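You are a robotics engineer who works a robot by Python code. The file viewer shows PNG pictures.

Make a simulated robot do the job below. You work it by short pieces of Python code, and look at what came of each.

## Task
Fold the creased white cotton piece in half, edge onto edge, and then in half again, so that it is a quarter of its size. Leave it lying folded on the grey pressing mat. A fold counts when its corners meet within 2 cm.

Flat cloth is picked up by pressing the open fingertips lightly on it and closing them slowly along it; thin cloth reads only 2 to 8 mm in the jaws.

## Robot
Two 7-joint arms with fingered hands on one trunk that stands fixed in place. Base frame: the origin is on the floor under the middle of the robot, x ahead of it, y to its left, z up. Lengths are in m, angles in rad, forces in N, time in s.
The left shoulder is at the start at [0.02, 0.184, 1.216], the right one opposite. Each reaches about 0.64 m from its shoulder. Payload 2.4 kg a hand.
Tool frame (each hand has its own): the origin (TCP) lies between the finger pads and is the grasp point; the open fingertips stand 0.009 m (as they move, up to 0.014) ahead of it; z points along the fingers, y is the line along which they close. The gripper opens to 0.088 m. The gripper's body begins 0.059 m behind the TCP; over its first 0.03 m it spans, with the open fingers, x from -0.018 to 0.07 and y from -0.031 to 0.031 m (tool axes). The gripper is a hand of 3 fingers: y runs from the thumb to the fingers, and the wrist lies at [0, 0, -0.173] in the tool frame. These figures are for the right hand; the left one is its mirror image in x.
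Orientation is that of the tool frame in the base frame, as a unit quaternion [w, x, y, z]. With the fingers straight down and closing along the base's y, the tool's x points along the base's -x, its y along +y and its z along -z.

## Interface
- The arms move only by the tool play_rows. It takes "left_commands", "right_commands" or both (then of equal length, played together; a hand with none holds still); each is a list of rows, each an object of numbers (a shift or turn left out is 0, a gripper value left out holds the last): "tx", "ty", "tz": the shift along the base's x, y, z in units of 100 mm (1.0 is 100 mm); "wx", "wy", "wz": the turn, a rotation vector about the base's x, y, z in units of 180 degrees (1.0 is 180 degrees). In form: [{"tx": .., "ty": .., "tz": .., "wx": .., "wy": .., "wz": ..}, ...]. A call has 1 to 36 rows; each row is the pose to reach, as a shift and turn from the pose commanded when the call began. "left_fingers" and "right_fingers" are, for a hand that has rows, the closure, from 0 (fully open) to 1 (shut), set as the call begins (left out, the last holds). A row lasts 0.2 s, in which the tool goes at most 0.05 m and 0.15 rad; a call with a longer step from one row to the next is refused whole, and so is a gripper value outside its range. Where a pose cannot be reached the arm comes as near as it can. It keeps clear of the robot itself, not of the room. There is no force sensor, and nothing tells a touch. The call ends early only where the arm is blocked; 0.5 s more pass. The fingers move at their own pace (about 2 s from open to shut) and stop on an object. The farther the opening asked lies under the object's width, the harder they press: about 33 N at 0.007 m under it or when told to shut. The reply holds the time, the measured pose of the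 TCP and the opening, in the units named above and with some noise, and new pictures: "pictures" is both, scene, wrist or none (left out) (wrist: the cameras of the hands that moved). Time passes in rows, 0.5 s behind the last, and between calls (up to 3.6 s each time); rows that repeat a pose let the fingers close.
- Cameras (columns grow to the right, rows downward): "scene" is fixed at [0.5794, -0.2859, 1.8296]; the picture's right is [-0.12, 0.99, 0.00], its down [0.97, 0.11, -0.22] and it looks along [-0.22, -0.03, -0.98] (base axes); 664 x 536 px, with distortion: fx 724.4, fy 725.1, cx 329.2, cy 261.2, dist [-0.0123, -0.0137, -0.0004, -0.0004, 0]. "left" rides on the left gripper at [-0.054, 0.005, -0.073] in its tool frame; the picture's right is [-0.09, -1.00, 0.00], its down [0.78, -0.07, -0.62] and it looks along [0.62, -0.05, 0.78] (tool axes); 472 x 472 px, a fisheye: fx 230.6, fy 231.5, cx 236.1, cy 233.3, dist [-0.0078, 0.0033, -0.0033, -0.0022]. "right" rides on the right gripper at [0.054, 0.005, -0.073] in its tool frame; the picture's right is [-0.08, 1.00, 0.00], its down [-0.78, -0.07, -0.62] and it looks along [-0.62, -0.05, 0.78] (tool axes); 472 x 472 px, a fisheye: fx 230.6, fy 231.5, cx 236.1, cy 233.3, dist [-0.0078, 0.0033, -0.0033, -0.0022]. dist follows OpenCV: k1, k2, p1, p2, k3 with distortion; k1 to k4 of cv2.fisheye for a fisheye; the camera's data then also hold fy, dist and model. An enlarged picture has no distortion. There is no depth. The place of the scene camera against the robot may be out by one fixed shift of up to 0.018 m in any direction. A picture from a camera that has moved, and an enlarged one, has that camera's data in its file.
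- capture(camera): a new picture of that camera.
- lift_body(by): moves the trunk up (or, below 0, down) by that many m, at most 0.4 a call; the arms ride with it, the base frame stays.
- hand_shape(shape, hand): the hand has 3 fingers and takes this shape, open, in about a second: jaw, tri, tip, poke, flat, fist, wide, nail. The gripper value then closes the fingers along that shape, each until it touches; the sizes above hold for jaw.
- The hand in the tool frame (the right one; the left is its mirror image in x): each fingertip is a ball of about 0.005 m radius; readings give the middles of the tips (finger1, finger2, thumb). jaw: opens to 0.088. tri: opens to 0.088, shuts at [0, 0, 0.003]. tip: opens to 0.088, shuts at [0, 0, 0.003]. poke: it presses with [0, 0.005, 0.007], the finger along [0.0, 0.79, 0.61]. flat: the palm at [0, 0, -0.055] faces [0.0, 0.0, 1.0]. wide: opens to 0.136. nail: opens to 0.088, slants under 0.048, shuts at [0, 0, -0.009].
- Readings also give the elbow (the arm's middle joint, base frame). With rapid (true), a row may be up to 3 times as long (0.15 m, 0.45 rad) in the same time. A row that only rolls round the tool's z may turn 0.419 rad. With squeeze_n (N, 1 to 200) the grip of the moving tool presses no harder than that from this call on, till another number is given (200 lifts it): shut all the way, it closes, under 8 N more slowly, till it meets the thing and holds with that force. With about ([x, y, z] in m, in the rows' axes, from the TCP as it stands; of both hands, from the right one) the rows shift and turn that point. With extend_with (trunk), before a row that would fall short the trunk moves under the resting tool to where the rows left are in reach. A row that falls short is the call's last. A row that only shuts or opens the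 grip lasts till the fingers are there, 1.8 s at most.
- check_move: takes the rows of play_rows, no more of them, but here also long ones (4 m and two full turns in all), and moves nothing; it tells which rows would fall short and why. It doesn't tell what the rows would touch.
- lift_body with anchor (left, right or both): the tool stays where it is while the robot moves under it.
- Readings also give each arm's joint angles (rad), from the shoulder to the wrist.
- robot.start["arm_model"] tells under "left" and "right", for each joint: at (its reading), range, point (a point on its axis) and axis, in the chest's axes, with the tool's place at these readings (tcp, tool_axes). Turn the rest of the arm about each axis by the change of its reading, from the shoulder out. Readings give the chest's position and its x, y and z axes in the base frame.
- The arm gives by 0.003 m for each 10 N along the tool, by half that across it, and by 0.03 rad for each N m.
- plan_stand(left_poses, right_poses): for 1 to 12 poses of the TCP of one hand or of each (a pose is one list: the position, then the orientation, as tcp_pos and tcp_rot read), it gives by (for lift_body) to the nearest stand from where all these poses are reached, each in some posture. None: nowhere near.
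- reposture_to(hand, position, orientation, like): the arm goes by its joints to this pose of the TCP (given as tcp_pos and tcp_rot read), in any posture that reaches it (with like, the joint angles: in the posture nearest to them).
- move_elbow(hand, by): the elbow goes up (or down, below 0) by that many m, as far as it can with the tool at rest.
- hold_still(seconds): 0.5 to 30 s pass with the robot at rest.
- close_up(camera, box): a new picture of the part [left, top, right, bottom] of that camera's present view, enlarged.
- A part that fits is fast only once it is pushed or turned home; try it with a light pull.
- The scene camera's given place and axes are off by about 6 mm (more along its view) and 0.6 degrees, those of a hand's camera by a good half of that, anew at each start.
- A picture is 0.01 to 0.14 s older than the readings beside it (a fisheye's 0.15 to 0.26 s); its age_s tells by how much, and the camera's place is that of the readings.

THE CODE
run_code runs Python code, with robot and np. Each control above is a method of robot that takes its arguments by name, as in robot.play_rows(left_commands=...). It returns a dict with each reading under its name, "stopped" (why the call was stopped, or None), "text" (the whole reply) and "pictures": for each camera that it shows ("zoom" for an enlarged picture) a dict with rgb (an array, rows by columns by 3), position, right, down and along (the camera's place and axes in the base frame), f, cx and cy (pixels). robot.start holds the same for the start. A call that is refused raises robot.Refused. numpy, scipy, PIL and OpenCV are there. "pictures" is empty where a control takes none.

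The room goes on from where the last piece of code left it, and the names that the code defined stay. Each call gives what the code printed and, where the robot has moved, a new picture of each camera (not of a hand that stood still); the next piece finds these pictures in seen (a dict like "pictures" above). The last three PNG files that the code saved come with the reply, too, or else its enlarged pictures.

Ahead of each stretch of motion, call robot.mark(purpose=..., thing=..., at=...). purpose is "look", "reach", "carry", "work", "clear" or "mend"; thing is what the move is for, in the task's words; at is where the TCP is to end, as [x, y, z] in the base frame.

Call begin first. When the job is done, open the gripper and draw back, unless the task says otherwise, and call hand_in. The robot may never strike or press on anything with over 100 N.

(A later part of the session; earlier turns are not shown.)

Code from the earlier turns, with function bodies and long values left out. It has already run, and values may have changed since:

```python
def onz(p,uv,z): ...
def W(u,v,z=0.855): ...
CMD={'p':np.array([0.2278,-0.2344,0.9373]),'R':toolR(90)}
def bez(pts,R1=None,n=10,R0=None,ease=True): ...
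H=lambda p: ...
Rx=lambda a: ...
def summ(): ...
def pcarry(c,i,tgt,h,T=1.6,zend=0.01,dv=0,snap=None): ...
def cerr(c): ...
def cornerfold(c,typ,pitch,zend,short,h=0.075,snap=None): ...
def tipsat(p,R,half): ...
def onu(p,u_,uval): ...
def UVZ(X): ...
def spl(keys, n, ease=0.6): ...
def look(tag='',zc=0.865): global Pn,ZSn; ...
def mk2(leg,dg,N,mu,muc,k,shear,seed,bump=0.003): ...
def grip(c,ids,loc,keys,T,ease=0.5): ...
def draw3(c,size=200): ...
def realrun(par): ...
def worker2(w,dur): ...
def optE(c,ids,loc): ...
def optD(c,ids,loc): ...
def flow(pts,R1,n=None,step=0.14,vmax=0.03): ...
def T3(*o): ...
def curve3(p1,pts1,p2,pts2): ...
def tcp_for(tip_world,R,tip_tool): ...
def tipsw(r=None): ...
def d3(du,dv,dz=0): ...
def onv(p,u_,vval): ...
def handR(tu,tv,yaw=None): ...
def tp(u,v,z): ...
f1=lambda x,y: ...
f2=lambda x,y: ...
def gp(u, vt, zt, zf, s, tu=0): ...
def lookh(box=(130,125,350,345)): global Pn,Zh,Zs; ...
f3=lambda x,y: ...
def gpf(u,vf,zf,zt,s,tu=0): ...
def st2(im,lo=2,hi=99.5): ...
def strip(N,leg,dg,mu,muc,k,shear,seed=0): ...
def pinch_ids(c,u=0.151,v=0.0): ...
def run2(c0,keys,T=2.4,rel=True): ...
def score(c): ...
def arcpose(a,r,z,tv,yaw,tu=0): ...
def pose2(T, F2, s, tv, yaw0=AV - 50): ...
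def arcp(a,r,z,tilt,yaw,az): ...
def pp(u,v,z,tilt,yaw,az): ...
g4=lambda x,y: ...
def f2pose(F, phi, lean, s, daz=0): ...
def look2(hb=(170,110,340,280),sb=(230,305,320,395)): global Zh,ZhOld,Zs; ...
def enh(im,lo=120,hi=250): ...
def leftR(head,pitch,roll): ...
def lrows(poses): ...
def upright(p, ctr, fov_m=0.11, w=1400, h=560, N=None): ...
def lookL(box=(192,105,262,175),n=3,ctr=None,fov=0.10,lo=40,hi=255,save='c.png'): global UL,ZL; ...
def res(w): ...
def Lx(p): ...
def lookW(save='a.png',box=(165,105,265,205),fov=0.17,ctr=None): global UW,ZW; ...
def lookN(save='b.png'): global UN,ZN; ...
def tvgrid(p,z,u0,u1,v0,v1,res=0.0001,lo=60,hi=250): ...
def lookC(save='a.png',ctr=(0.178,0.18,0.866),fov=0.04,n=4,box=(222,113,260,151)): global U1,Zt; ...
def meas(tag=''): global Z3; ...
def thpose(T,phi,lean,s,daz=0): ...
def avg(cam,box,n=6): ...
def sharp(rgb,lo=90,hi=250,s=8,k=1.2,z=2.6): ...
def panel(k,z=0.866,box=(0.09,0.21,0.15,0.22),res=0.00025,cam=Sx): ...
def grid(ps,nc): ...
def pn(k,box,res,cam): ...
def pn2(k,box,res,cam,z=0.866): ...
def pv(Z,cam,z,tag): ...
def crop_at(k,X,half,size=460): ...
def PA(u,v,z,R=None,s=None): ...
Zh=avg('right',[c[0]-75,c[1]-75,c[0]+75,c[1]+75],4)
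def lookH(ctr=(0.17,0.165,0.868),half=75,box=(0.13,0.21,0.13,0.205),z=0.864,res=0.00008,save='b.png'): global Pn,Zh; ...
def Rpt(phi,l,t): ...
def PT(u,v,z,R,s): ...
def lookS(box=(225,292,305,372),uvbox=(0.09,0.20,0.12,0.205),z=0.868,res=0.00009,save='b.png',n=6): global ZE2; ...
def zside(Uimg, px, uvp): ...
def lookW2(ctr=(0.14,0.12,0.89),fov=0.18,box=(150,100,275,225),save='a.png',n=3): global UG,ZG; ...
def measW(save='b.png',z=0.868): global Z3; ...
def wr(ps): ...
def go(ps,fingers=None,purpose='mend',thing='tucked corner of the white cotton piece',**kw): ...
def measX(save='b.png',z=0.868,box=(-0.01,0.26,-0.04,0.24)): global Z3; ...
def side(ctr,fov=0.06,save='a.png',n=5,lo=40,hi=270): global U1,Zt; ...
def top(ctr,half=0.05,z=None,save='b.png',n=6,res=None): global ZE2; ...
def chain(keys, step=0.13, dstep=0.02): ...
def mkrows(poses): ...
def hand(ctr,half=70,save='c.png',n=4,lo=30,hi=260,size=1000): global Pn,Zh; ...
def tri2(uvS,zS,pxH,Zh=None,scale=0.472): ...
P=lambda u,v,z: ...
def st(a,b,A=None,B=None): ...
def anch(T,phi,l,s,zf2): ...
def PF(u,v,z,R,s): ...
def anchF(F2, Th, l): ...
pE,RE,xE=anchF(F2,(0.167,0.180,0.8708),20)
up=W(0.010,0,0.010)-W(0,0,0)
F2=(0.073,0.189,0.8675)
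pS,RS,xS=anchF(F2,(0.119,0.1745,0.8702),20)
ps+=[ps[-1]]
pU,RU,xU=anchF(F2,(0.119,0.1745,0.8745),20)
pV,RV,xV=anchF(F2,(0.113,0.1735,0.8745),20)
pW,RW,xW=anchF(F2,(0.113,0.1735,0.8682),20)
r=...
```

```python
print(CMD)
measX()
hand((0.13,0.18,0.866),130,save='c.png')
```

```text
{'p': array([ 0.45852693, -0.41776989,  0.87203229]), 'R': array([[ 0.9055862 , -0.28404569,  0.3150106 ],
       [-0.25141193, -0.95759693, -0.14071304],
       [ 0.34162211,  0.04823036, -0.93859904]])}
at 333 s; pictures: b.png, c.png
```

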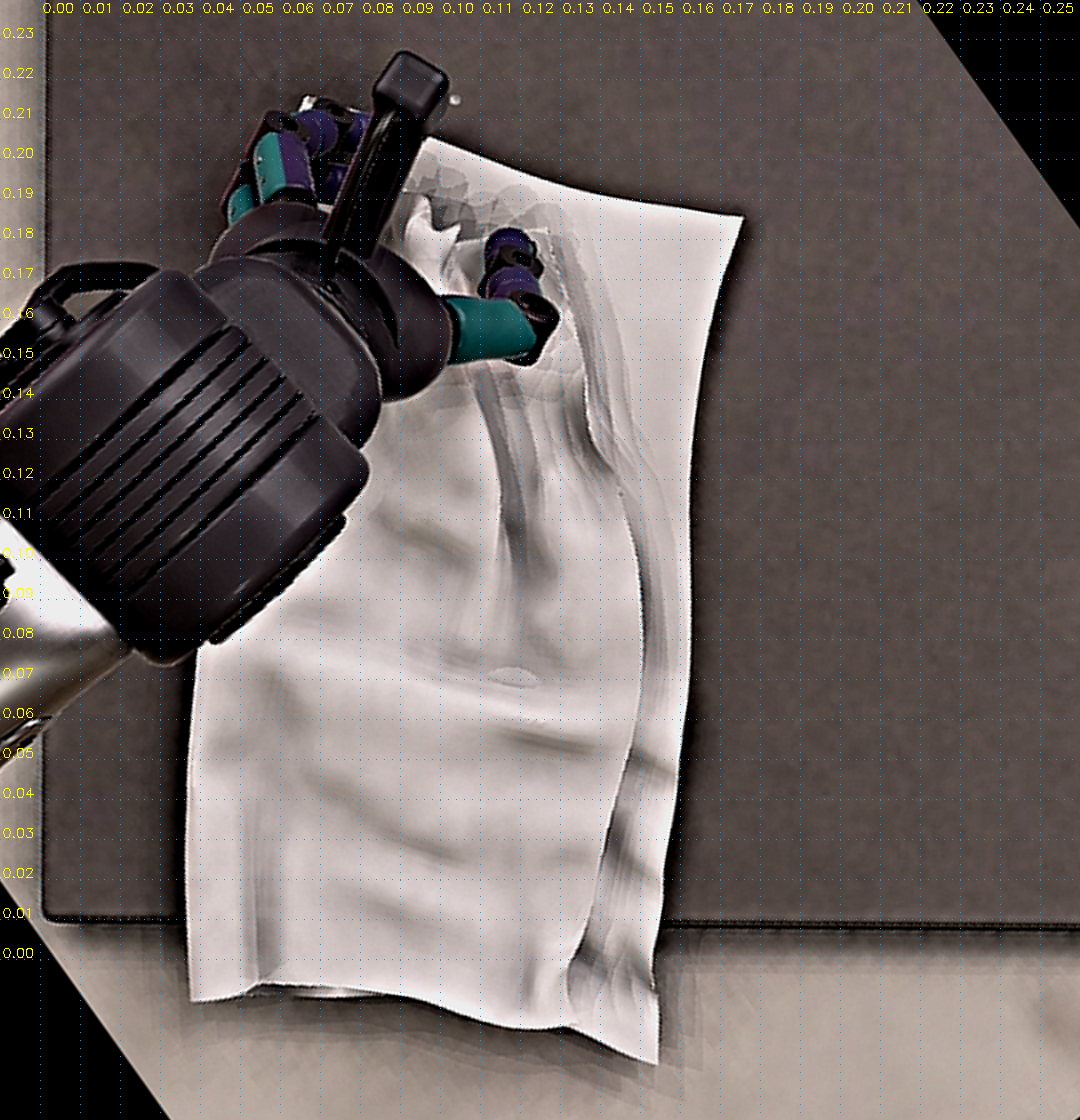

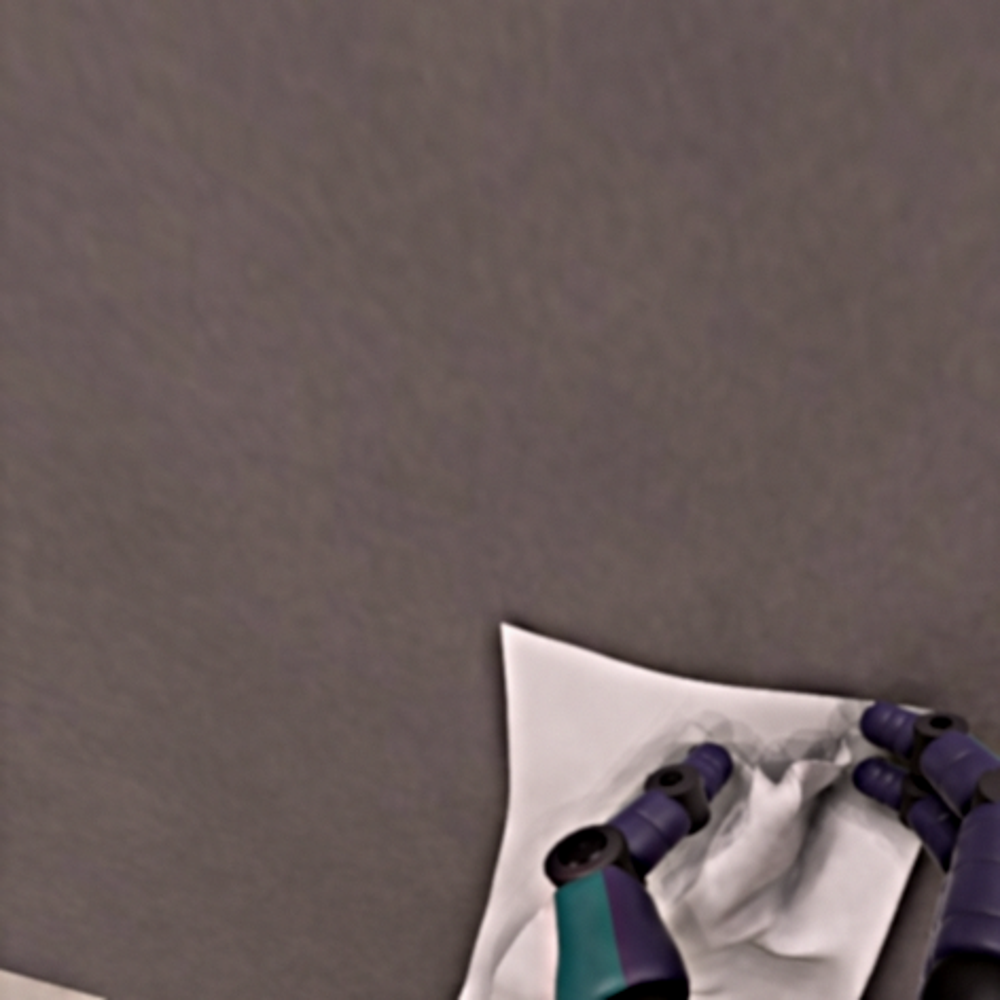

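```python
print(F2)
for Th in [(0.113,0.1735,0.8682),(0.126,0.1755,0.8682),(0.139,0.1775,0.8684),(0.152,0.179,0.8685),(0.164,0.181,0.8685)]:
    p,R,x=anchF(F2,Th,20);print(Th,x.round(3),1-(x[2]-0.011)/0.088,UVZ(p).round(4),wr([(p,R)]))
hand((0.12,0.18,0.866),65,save='c.png')
side((0.12,0.185,0.868),0.12)
```

```text
(0.073, 0.189, 0.8675)
(0.113, 0.1735, 0.8682) [5.8726e+01 2.7640e+00 4.2000e-02] 0.6460068885396721 [[0.0946 0.1835 0.872 ]] 0.4379551613687076
(0.126, 0.1755, 0.8682) [6.7809e+01 2.1550e+00 5.4000e-02] 0.510129607835178 [[0.1007 0.1847 0.872 ]] 0.4414043532970696
(0.139, 0.1775, 0.8684) [7.3673e+01 1.5810e+00 6.7000e-02] 0.3690781310892639 [[0.1069 0.1858 0.8721]] 0.44542464394904635
(0.152, 0.179, 0.8685) [77.369  1.255  0.079] 0.22461555502152197 [[0.1132 0.1866 0.8722]] 0.44926351694329997
(0.164, 0.181, 0.8685) [80.256  1.093  0.091] 0.09084665523175273 [[0.119  0.1877 0.8722]] 0.45326639729569734
at 333 s; pictures: c.png, a.png
```

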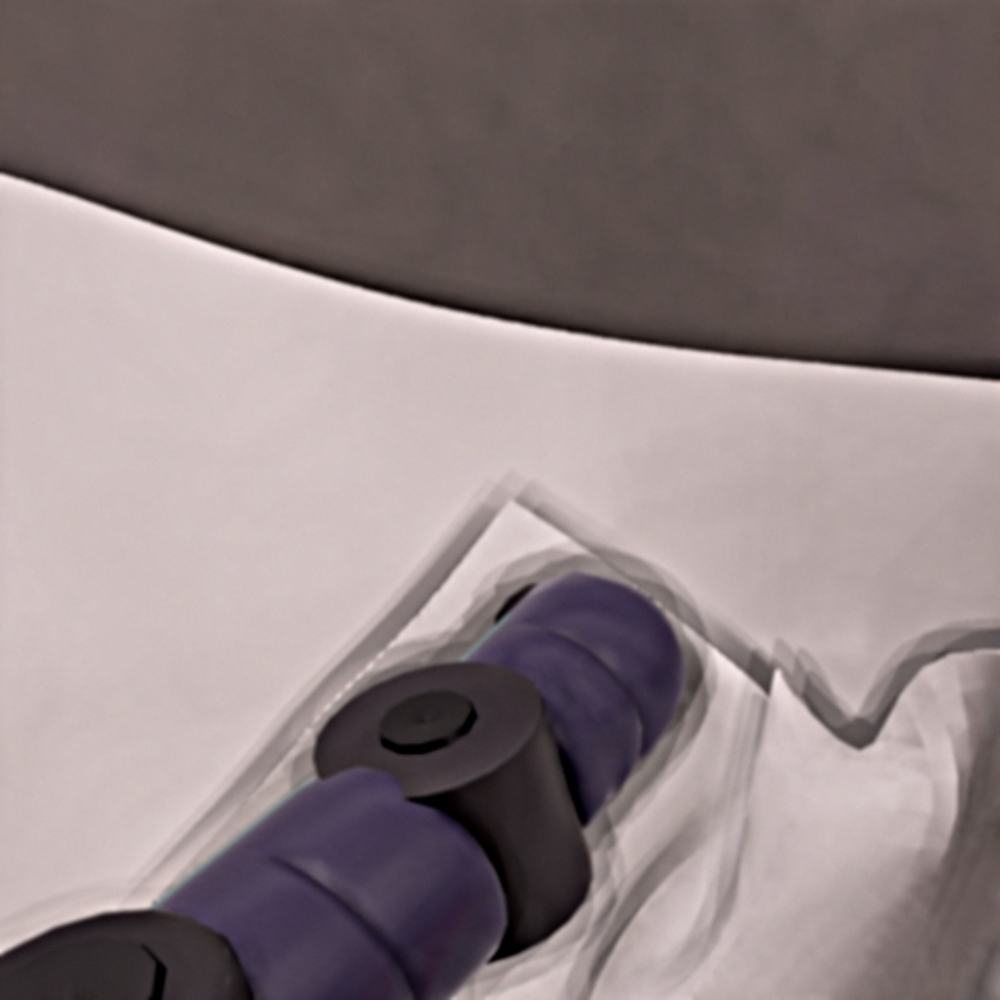

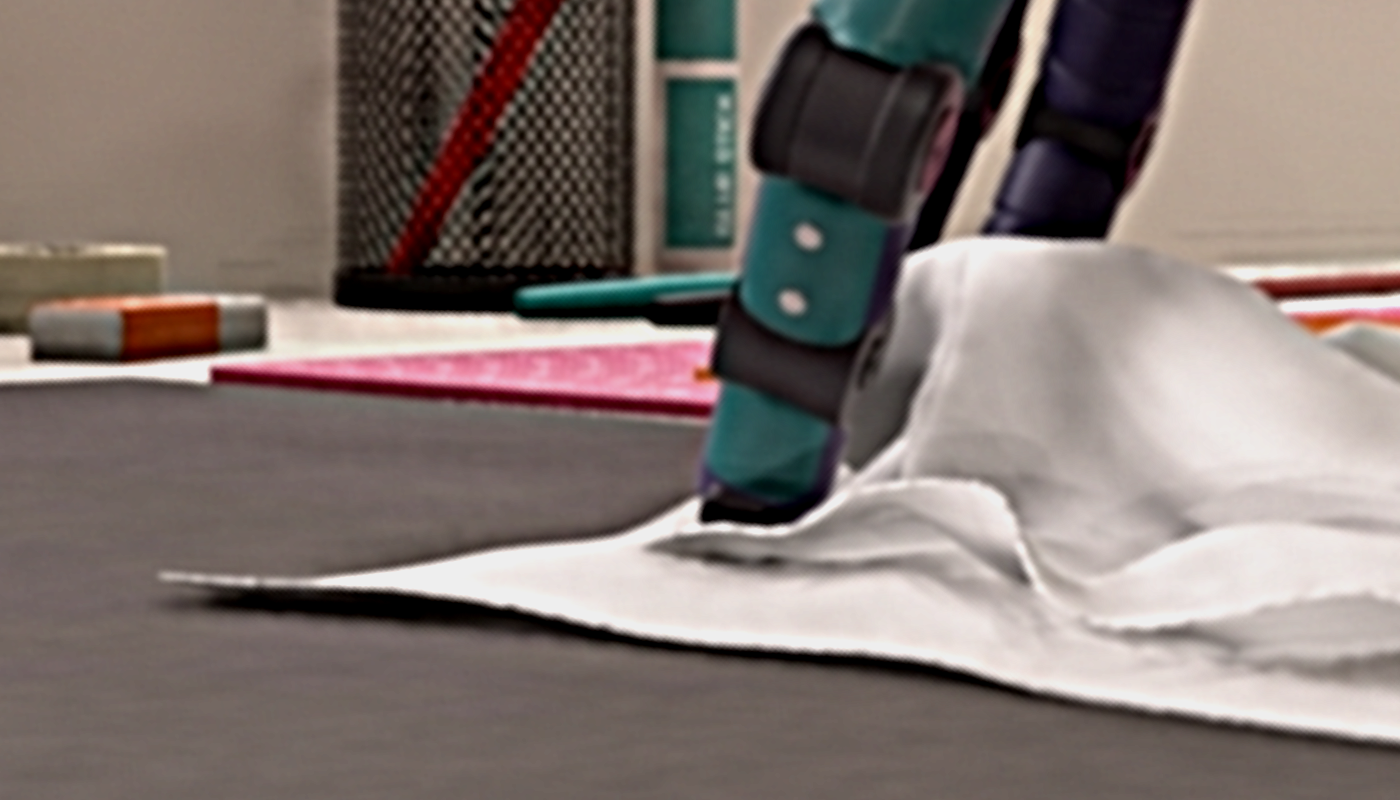

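```python
ps=[]
for Th in [(0.122,0.175,0.8684),(0.1305,0.1763,0.8685),(0.139,0.1775,0.8686),(0.139,0.1775,0.8686)]:
    p,R,x=anchF(F2,Th,20);ps.append((p,R))
r=go(ps,fingers=1-(x[2]-0.011)/0.088,purpose='work',thing='top layer of the white cotton piece, corner onto corner')
hand((0.13,0.18,0.866),80,save='c.png')
side((0.13,0.185,0.868),0.12)
```

```text
wrist max 0.445 every row is in reach
t 334.5 stop None pos [0.47, -0.4092, 0.8735] rot [0.06, 0.948, -0.266, 0.166] open 0.0576
 tips [[0.0074, 0.0294, 0.0026], [-0.0084, 0.039, 0.0024], [0.0001, -0.0293, 0.0016]] q [1.593, 0.824, 1.401, 0.799, -1.663, -1.182, 2.136] elbow [0.2019, -0.3387, 1.0547] chest [0.0011, 0.0012, 1.0545]
 err mm [0.8 2.1 1.3] deg [-0.19 -0.21 -0.13]
 tips uvz [[0.0828, 0.2006, 0.8744], [0.0693, 0.189, 0.8693], [0.1371, 0.1773, 0.8713]]
at 335 s; pictures: scene, right, c.png, a.png
```

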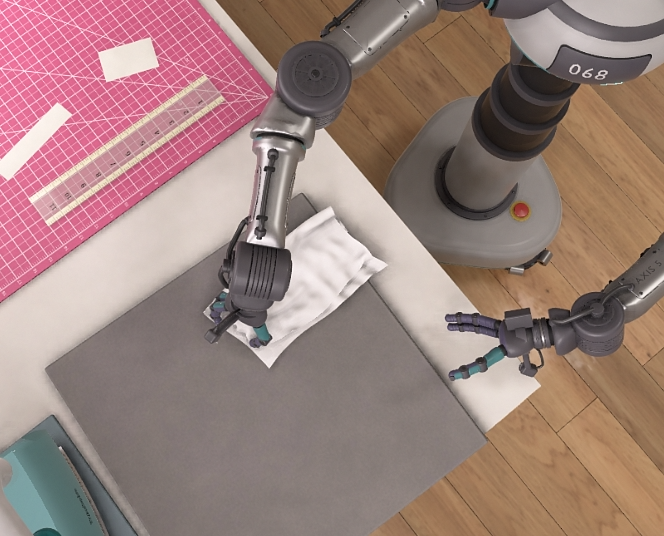

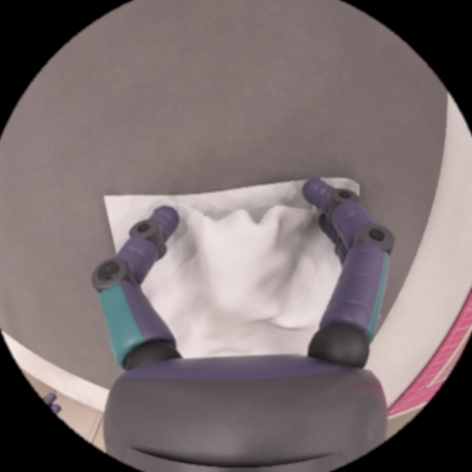

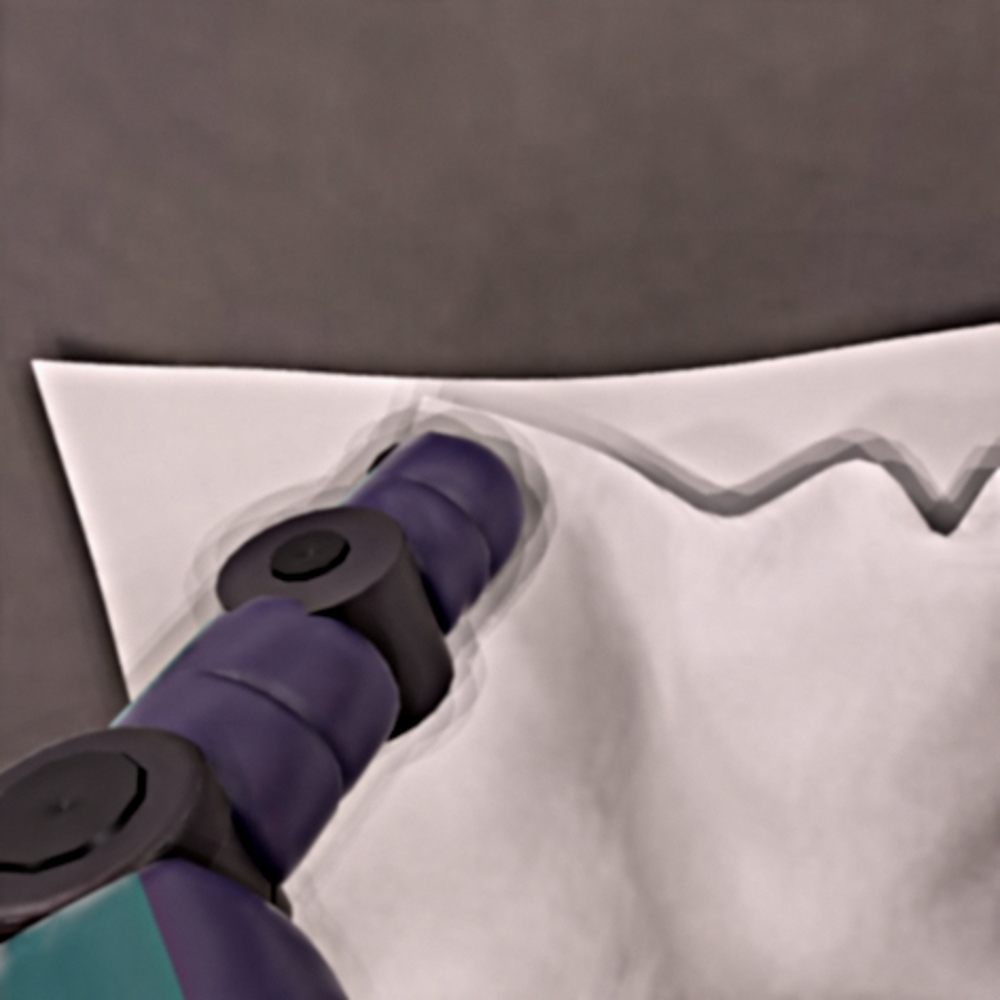

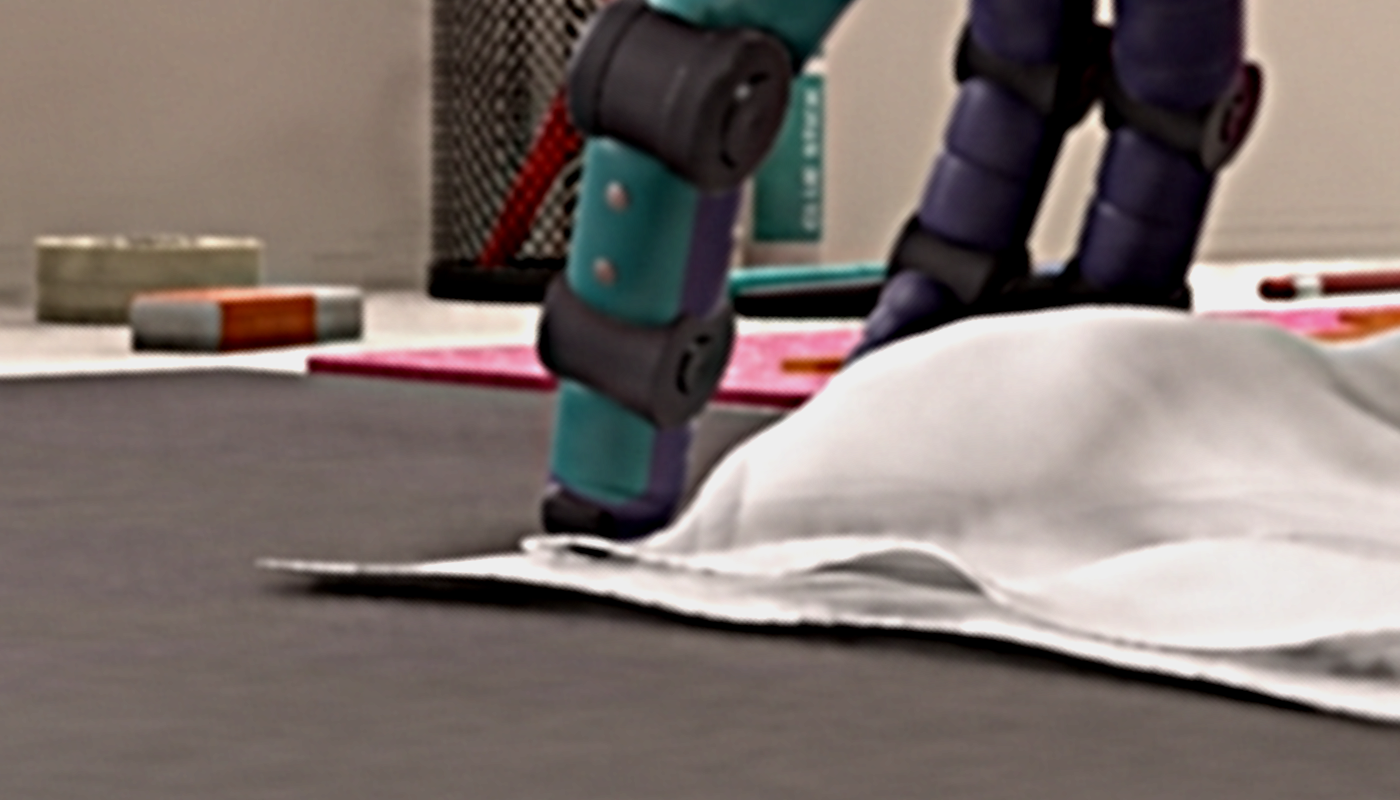

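```python
def hp(px,z): 
    return UVZ(onz(H(Zh),[px[0]*Zh['rgb'].shape[1]/1000,px[1]*Zh['rgb'].shape[0]/1000],z)).round(4)
print('D',hp((422,397),0.8665),'C',hp((33,360),0.865),hp((33,360),0.863))
measX()
```

```text
D [[0.1417 0.1878 0.8665]] C [[0.1722 0.1842 0.865 ]] [[0.1734 0.1837 0.863 ]]
at 335 s; pictures: b.png
```

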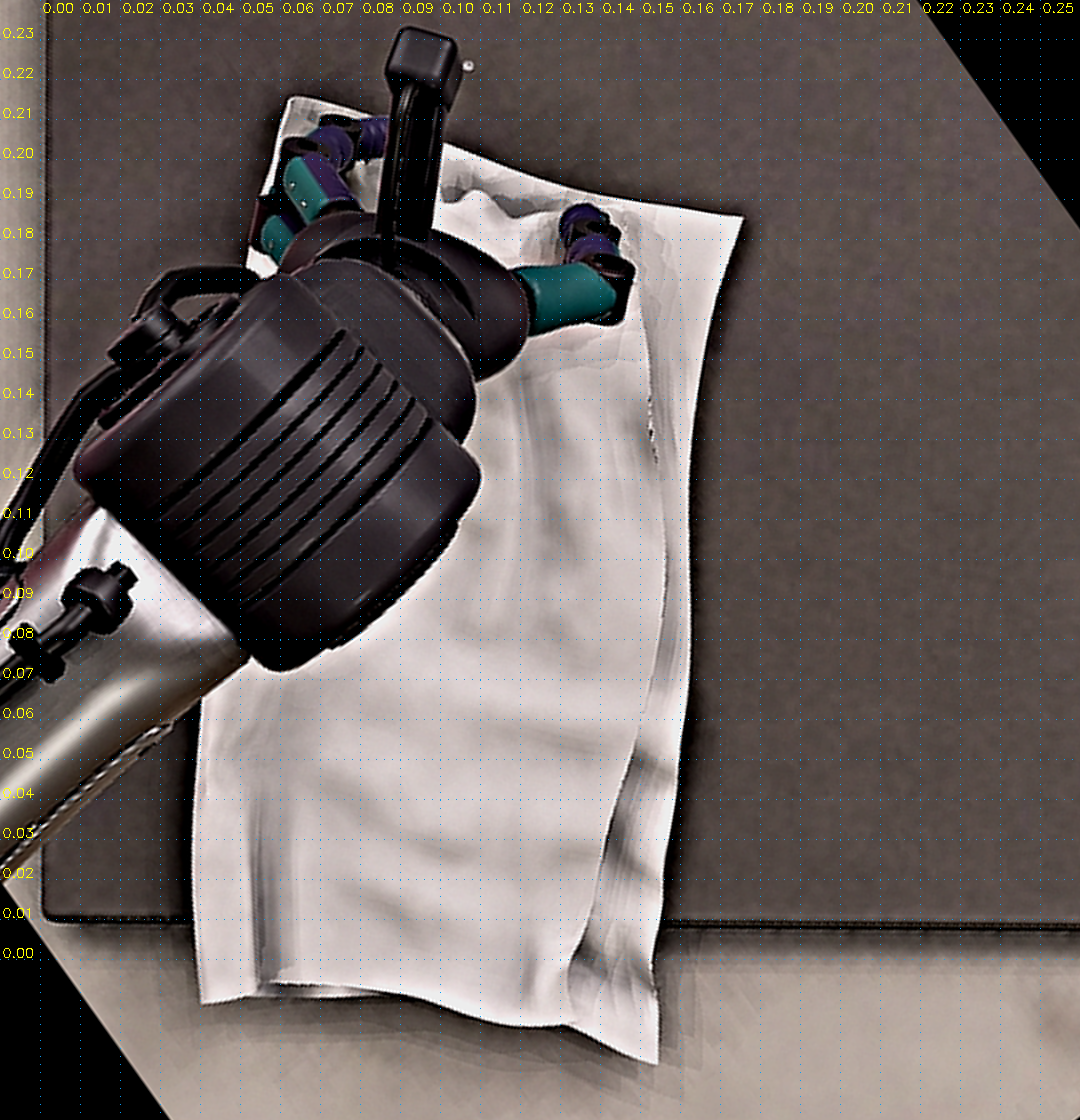

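```python
ps=[]
for Th in [(0.146,0.1775,0.8682),(0.154,0.1775,0.868),(0.162,0.1773,0.868),(0.169,0.177,0.868),(0.169,0.177,0.868)]:
    p,R,x=anchF(F2,Th,20);ps.append((p,R))
print(1-(x[2]-0.011)/0.088)
r=go(ps,fingers=max(0,1-(x[2]-0.011)/0.088),purpose='work',thing='top layer of the white cotton piece, corner onto corner')
hand((0.15,0.18,0.866),80,save='c.png')
side((0.15,0.185,0.868),0.12)
measX()
```

```text
0.029351559030921015
wrist max 0.452 every row is in reach
t 336.2 stop None pos [0.4799, -0.3993, 0.8716] rot [0.068, 0.937, -0.303, 0.163] open 0.0869
 tips [[0.0079, 0.0478, 0.0034], [-0.0073, 0.049, 0.003], [0.0, -0.0496, 0.0038]] q [1.587, 0.726, 1.389, 0.681, -1.66, -1.197, 2.199] elbow [0.2169, -0.3239, 1.0526] chest [0.0012, 0.0011, 1.0545]
 err mm [-0.1  1.9 -0.3] deg [-0.41 -0.04  0.09]
 tips uvz [[0.0778, 0.2022, 0.8725], [0.0735, 0.1884, 0.8677], [0.1716, 0.1754, 0.8666]]
at 336 s; pictures: scene, right, c.png, a.png, b.png
```

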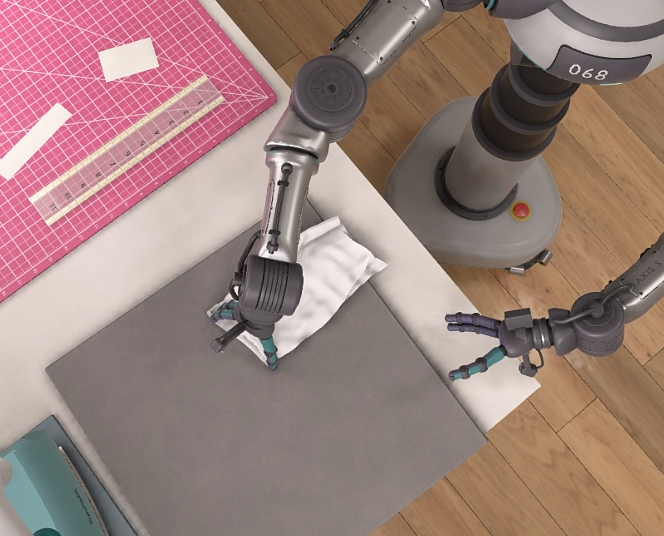

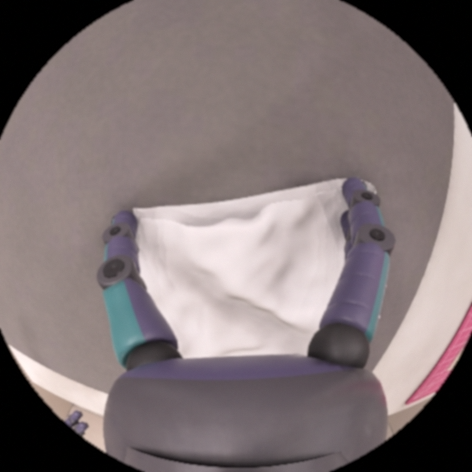

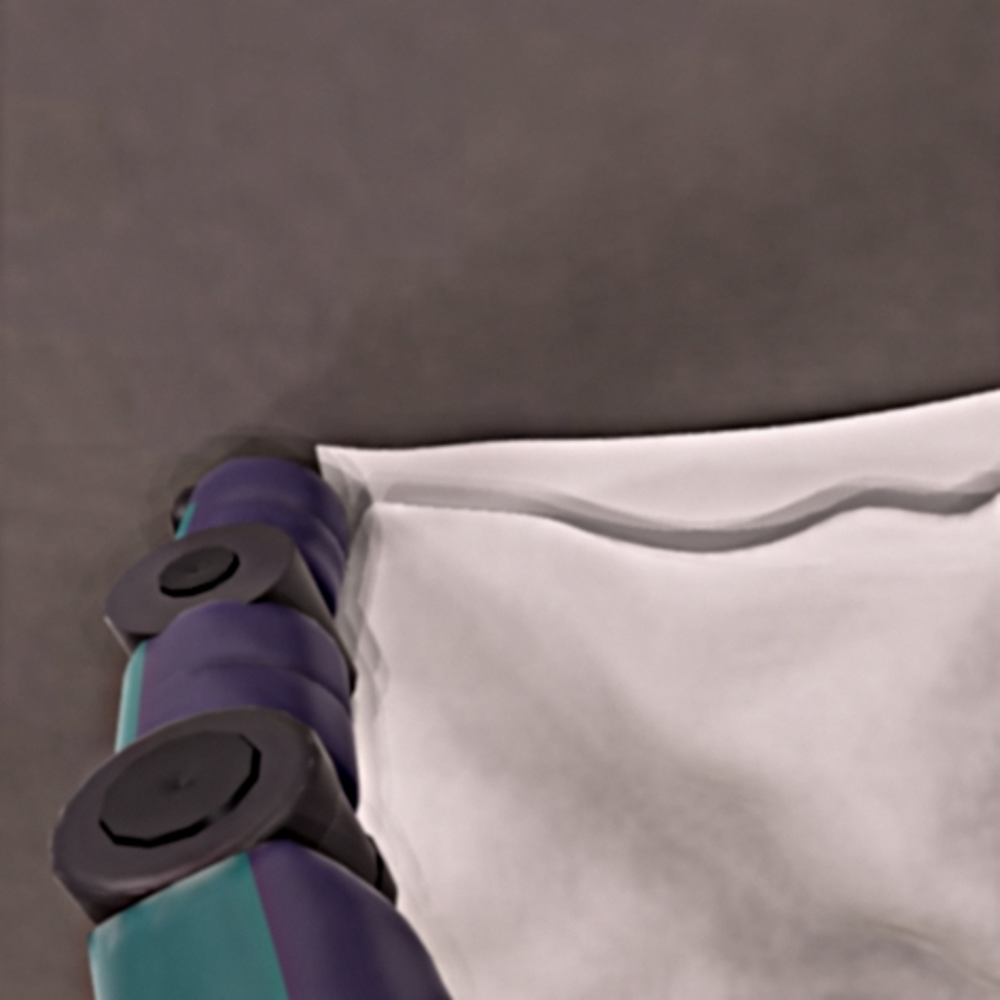

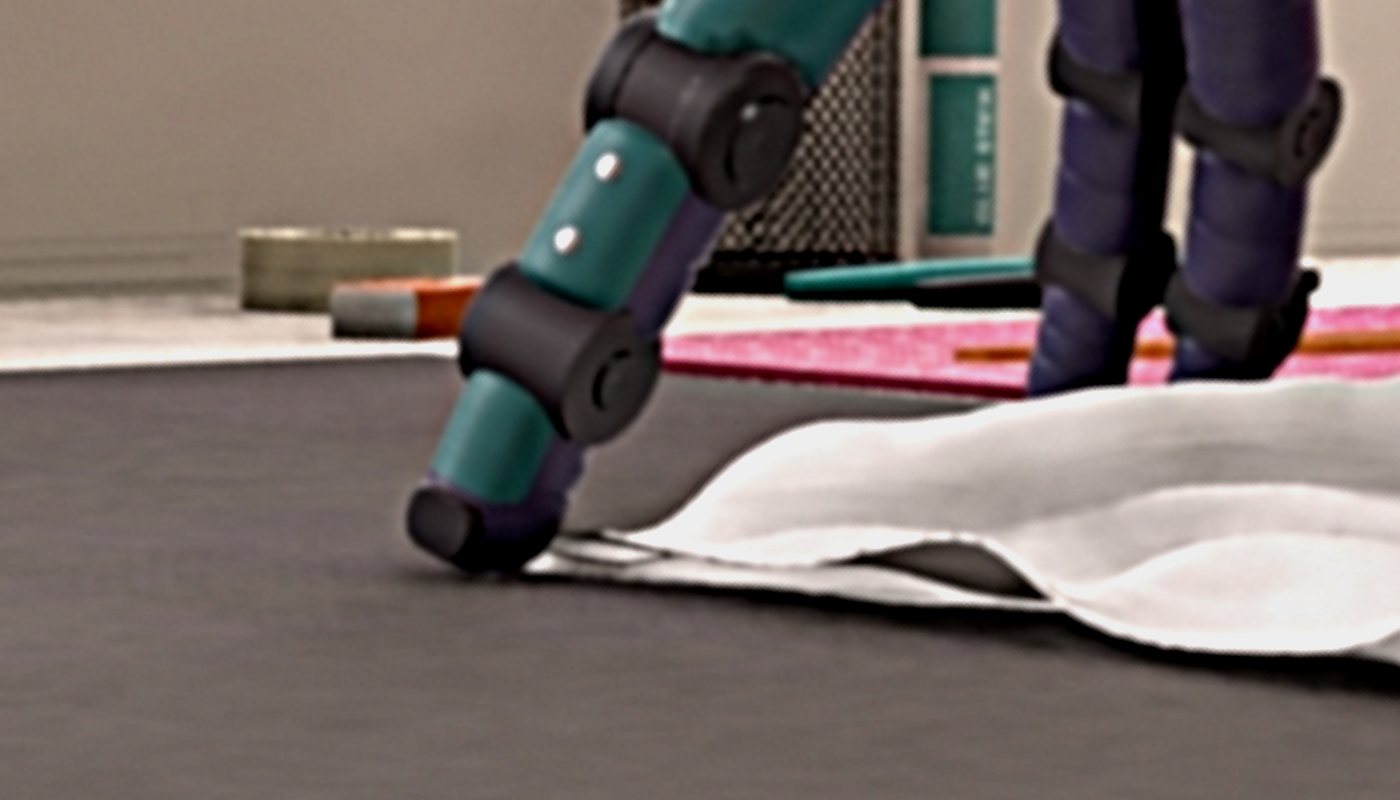

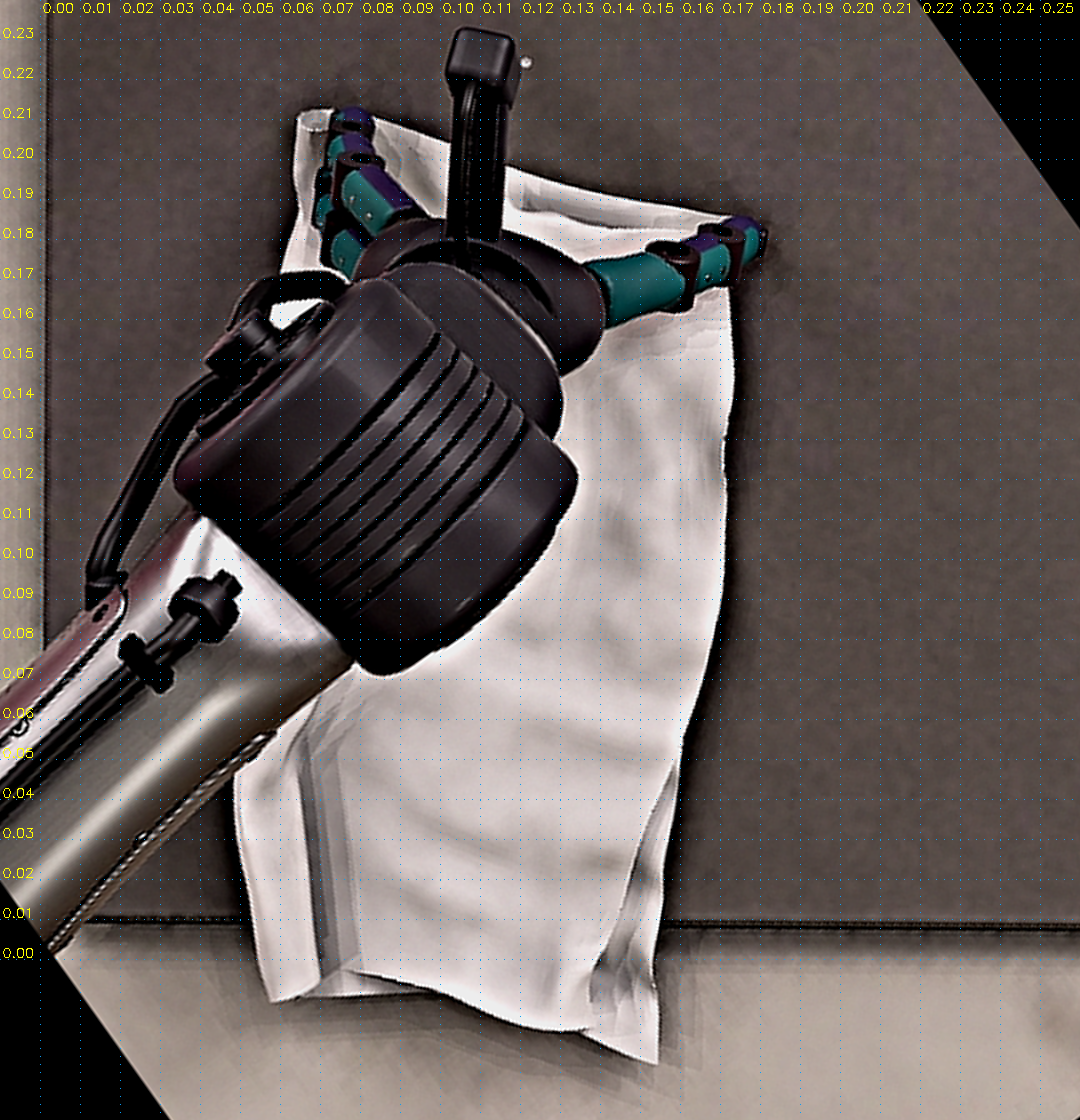

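```python
print('D',hp((372,503),0.8665),'C',hp((317,445),0.863))
p0=CMD['p'];R1=Rpt(80,25,0)
p1=W(0.10,0.03,0.915)
ps=bez([p0,p0+[0,0,0.035],W(0.115,0.15,0.925),p1],R1,n=8)
ps.append(ps[-1])
r=go(ps,purpose='clear',thing='white cotton piece, first fold')
measX()
hand((0.10,0.0,0.866),170,save='c.png')
side((0.12,0.13,0.868),0.2)
```

```text
D [[0.1661 0.18   0.8665]] C [[0.172  0.1833 0.863 ]]
wrist max 0.450 every row is in reach
t 338.6 stop None pos [0.3591, -0.3007, 0.9173] rot [0.072, 0.924, -0.316, 0.203] open 0.0864
 tips [[0.0079, 0.0478, 0.0034], [-0.0083, 0.0483, 0.0035], [-0.0002, -0.0495, 0.0021]] q [1.449, 1.189, 1.798, 2.014, -1.998, -1.648, 3.007] elbow [0.1337, -0.3962, 1.0481] chest [0.0003, -0.0009, 1.0534]
 err mm [-0.3 -0.3  2.3] deg [-0.14  0.27 -0.03]
 tips uvz [[0.054, 0.0467, 0.9178], [0.0509, 0.0324, 0.9109], [0.1484, 0.0221, 0.9151]]
at 339 s; pictures: scene, right, b.png, c.png, a.png
```

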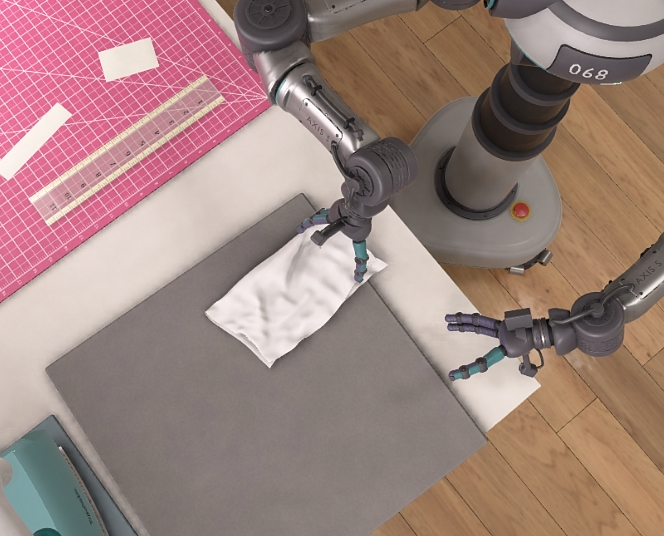

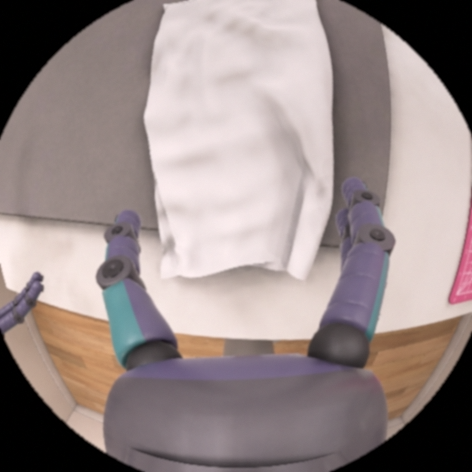

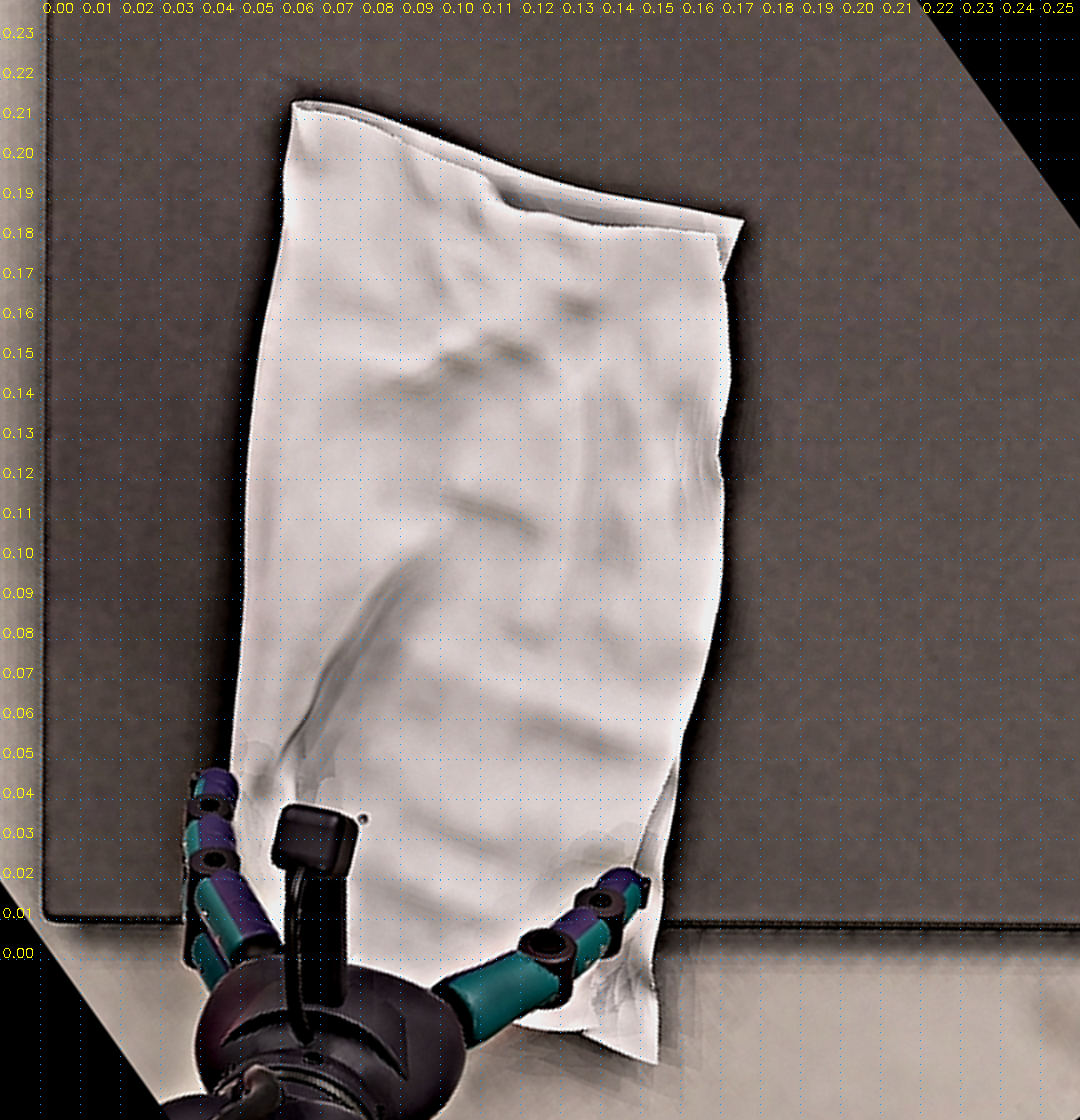

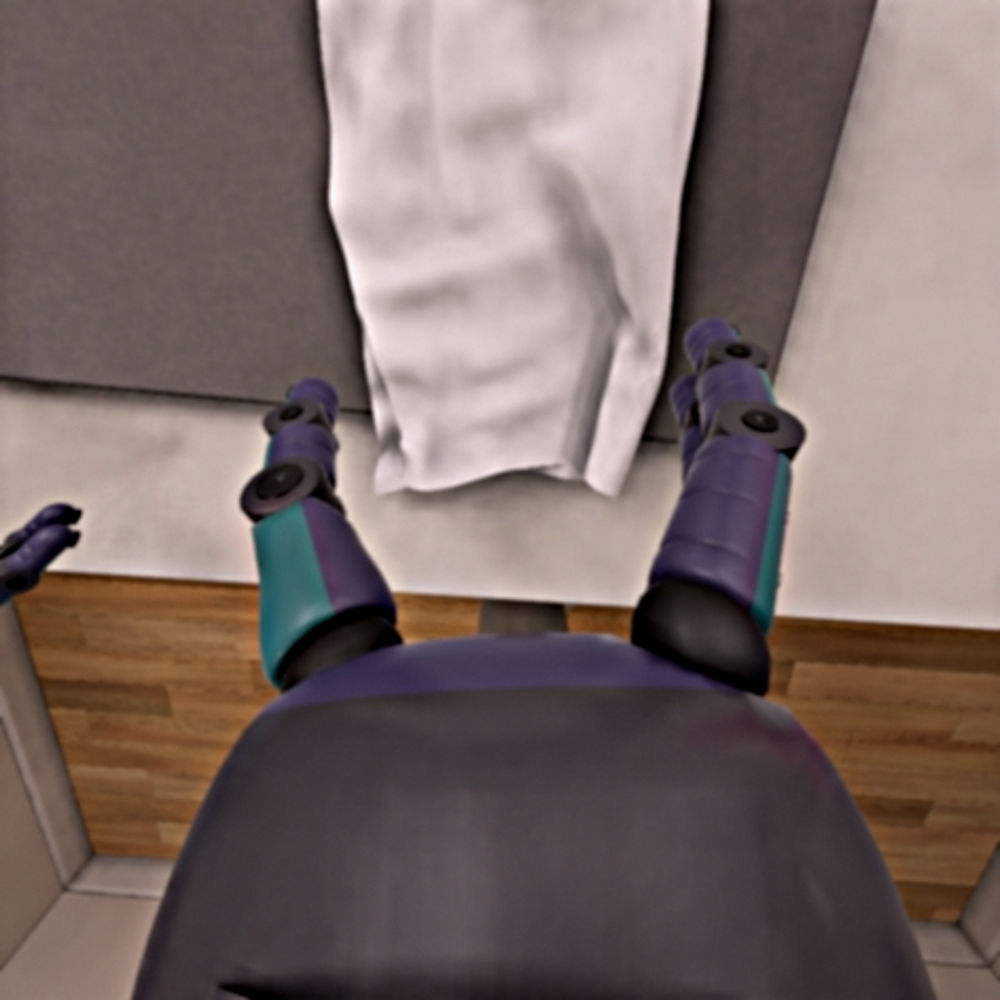

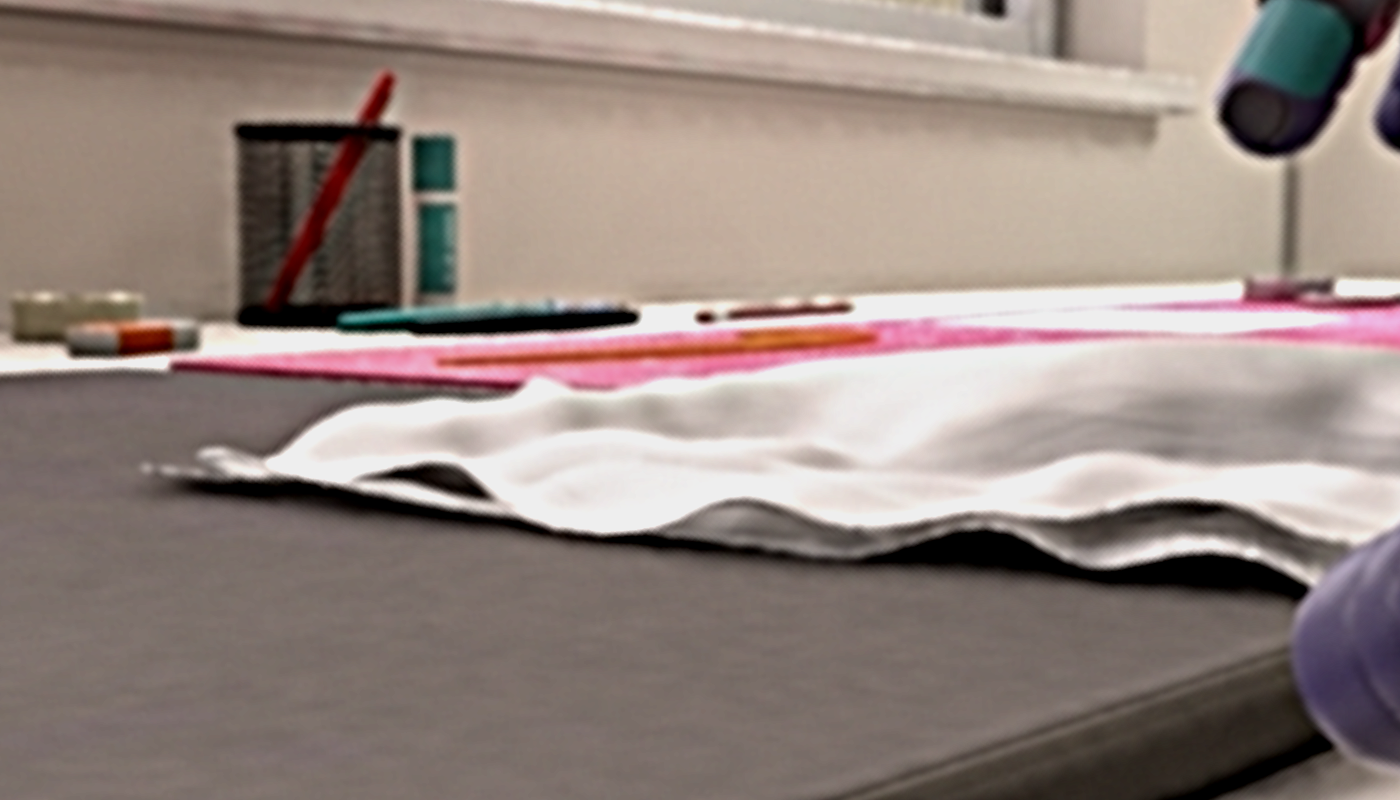

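```python
hand((0.14,-0.005,0.866),40,save='c.png',n=6);ZhA=Zh
hand((0.06,0.0,0.866),50,save='a.png',n=6);ZhN=Zh
top((0.14,-0.0,0.87),0.035,save='b.png')
```

```text
at 339 s; pictures: c.png, a.png, b.png
```

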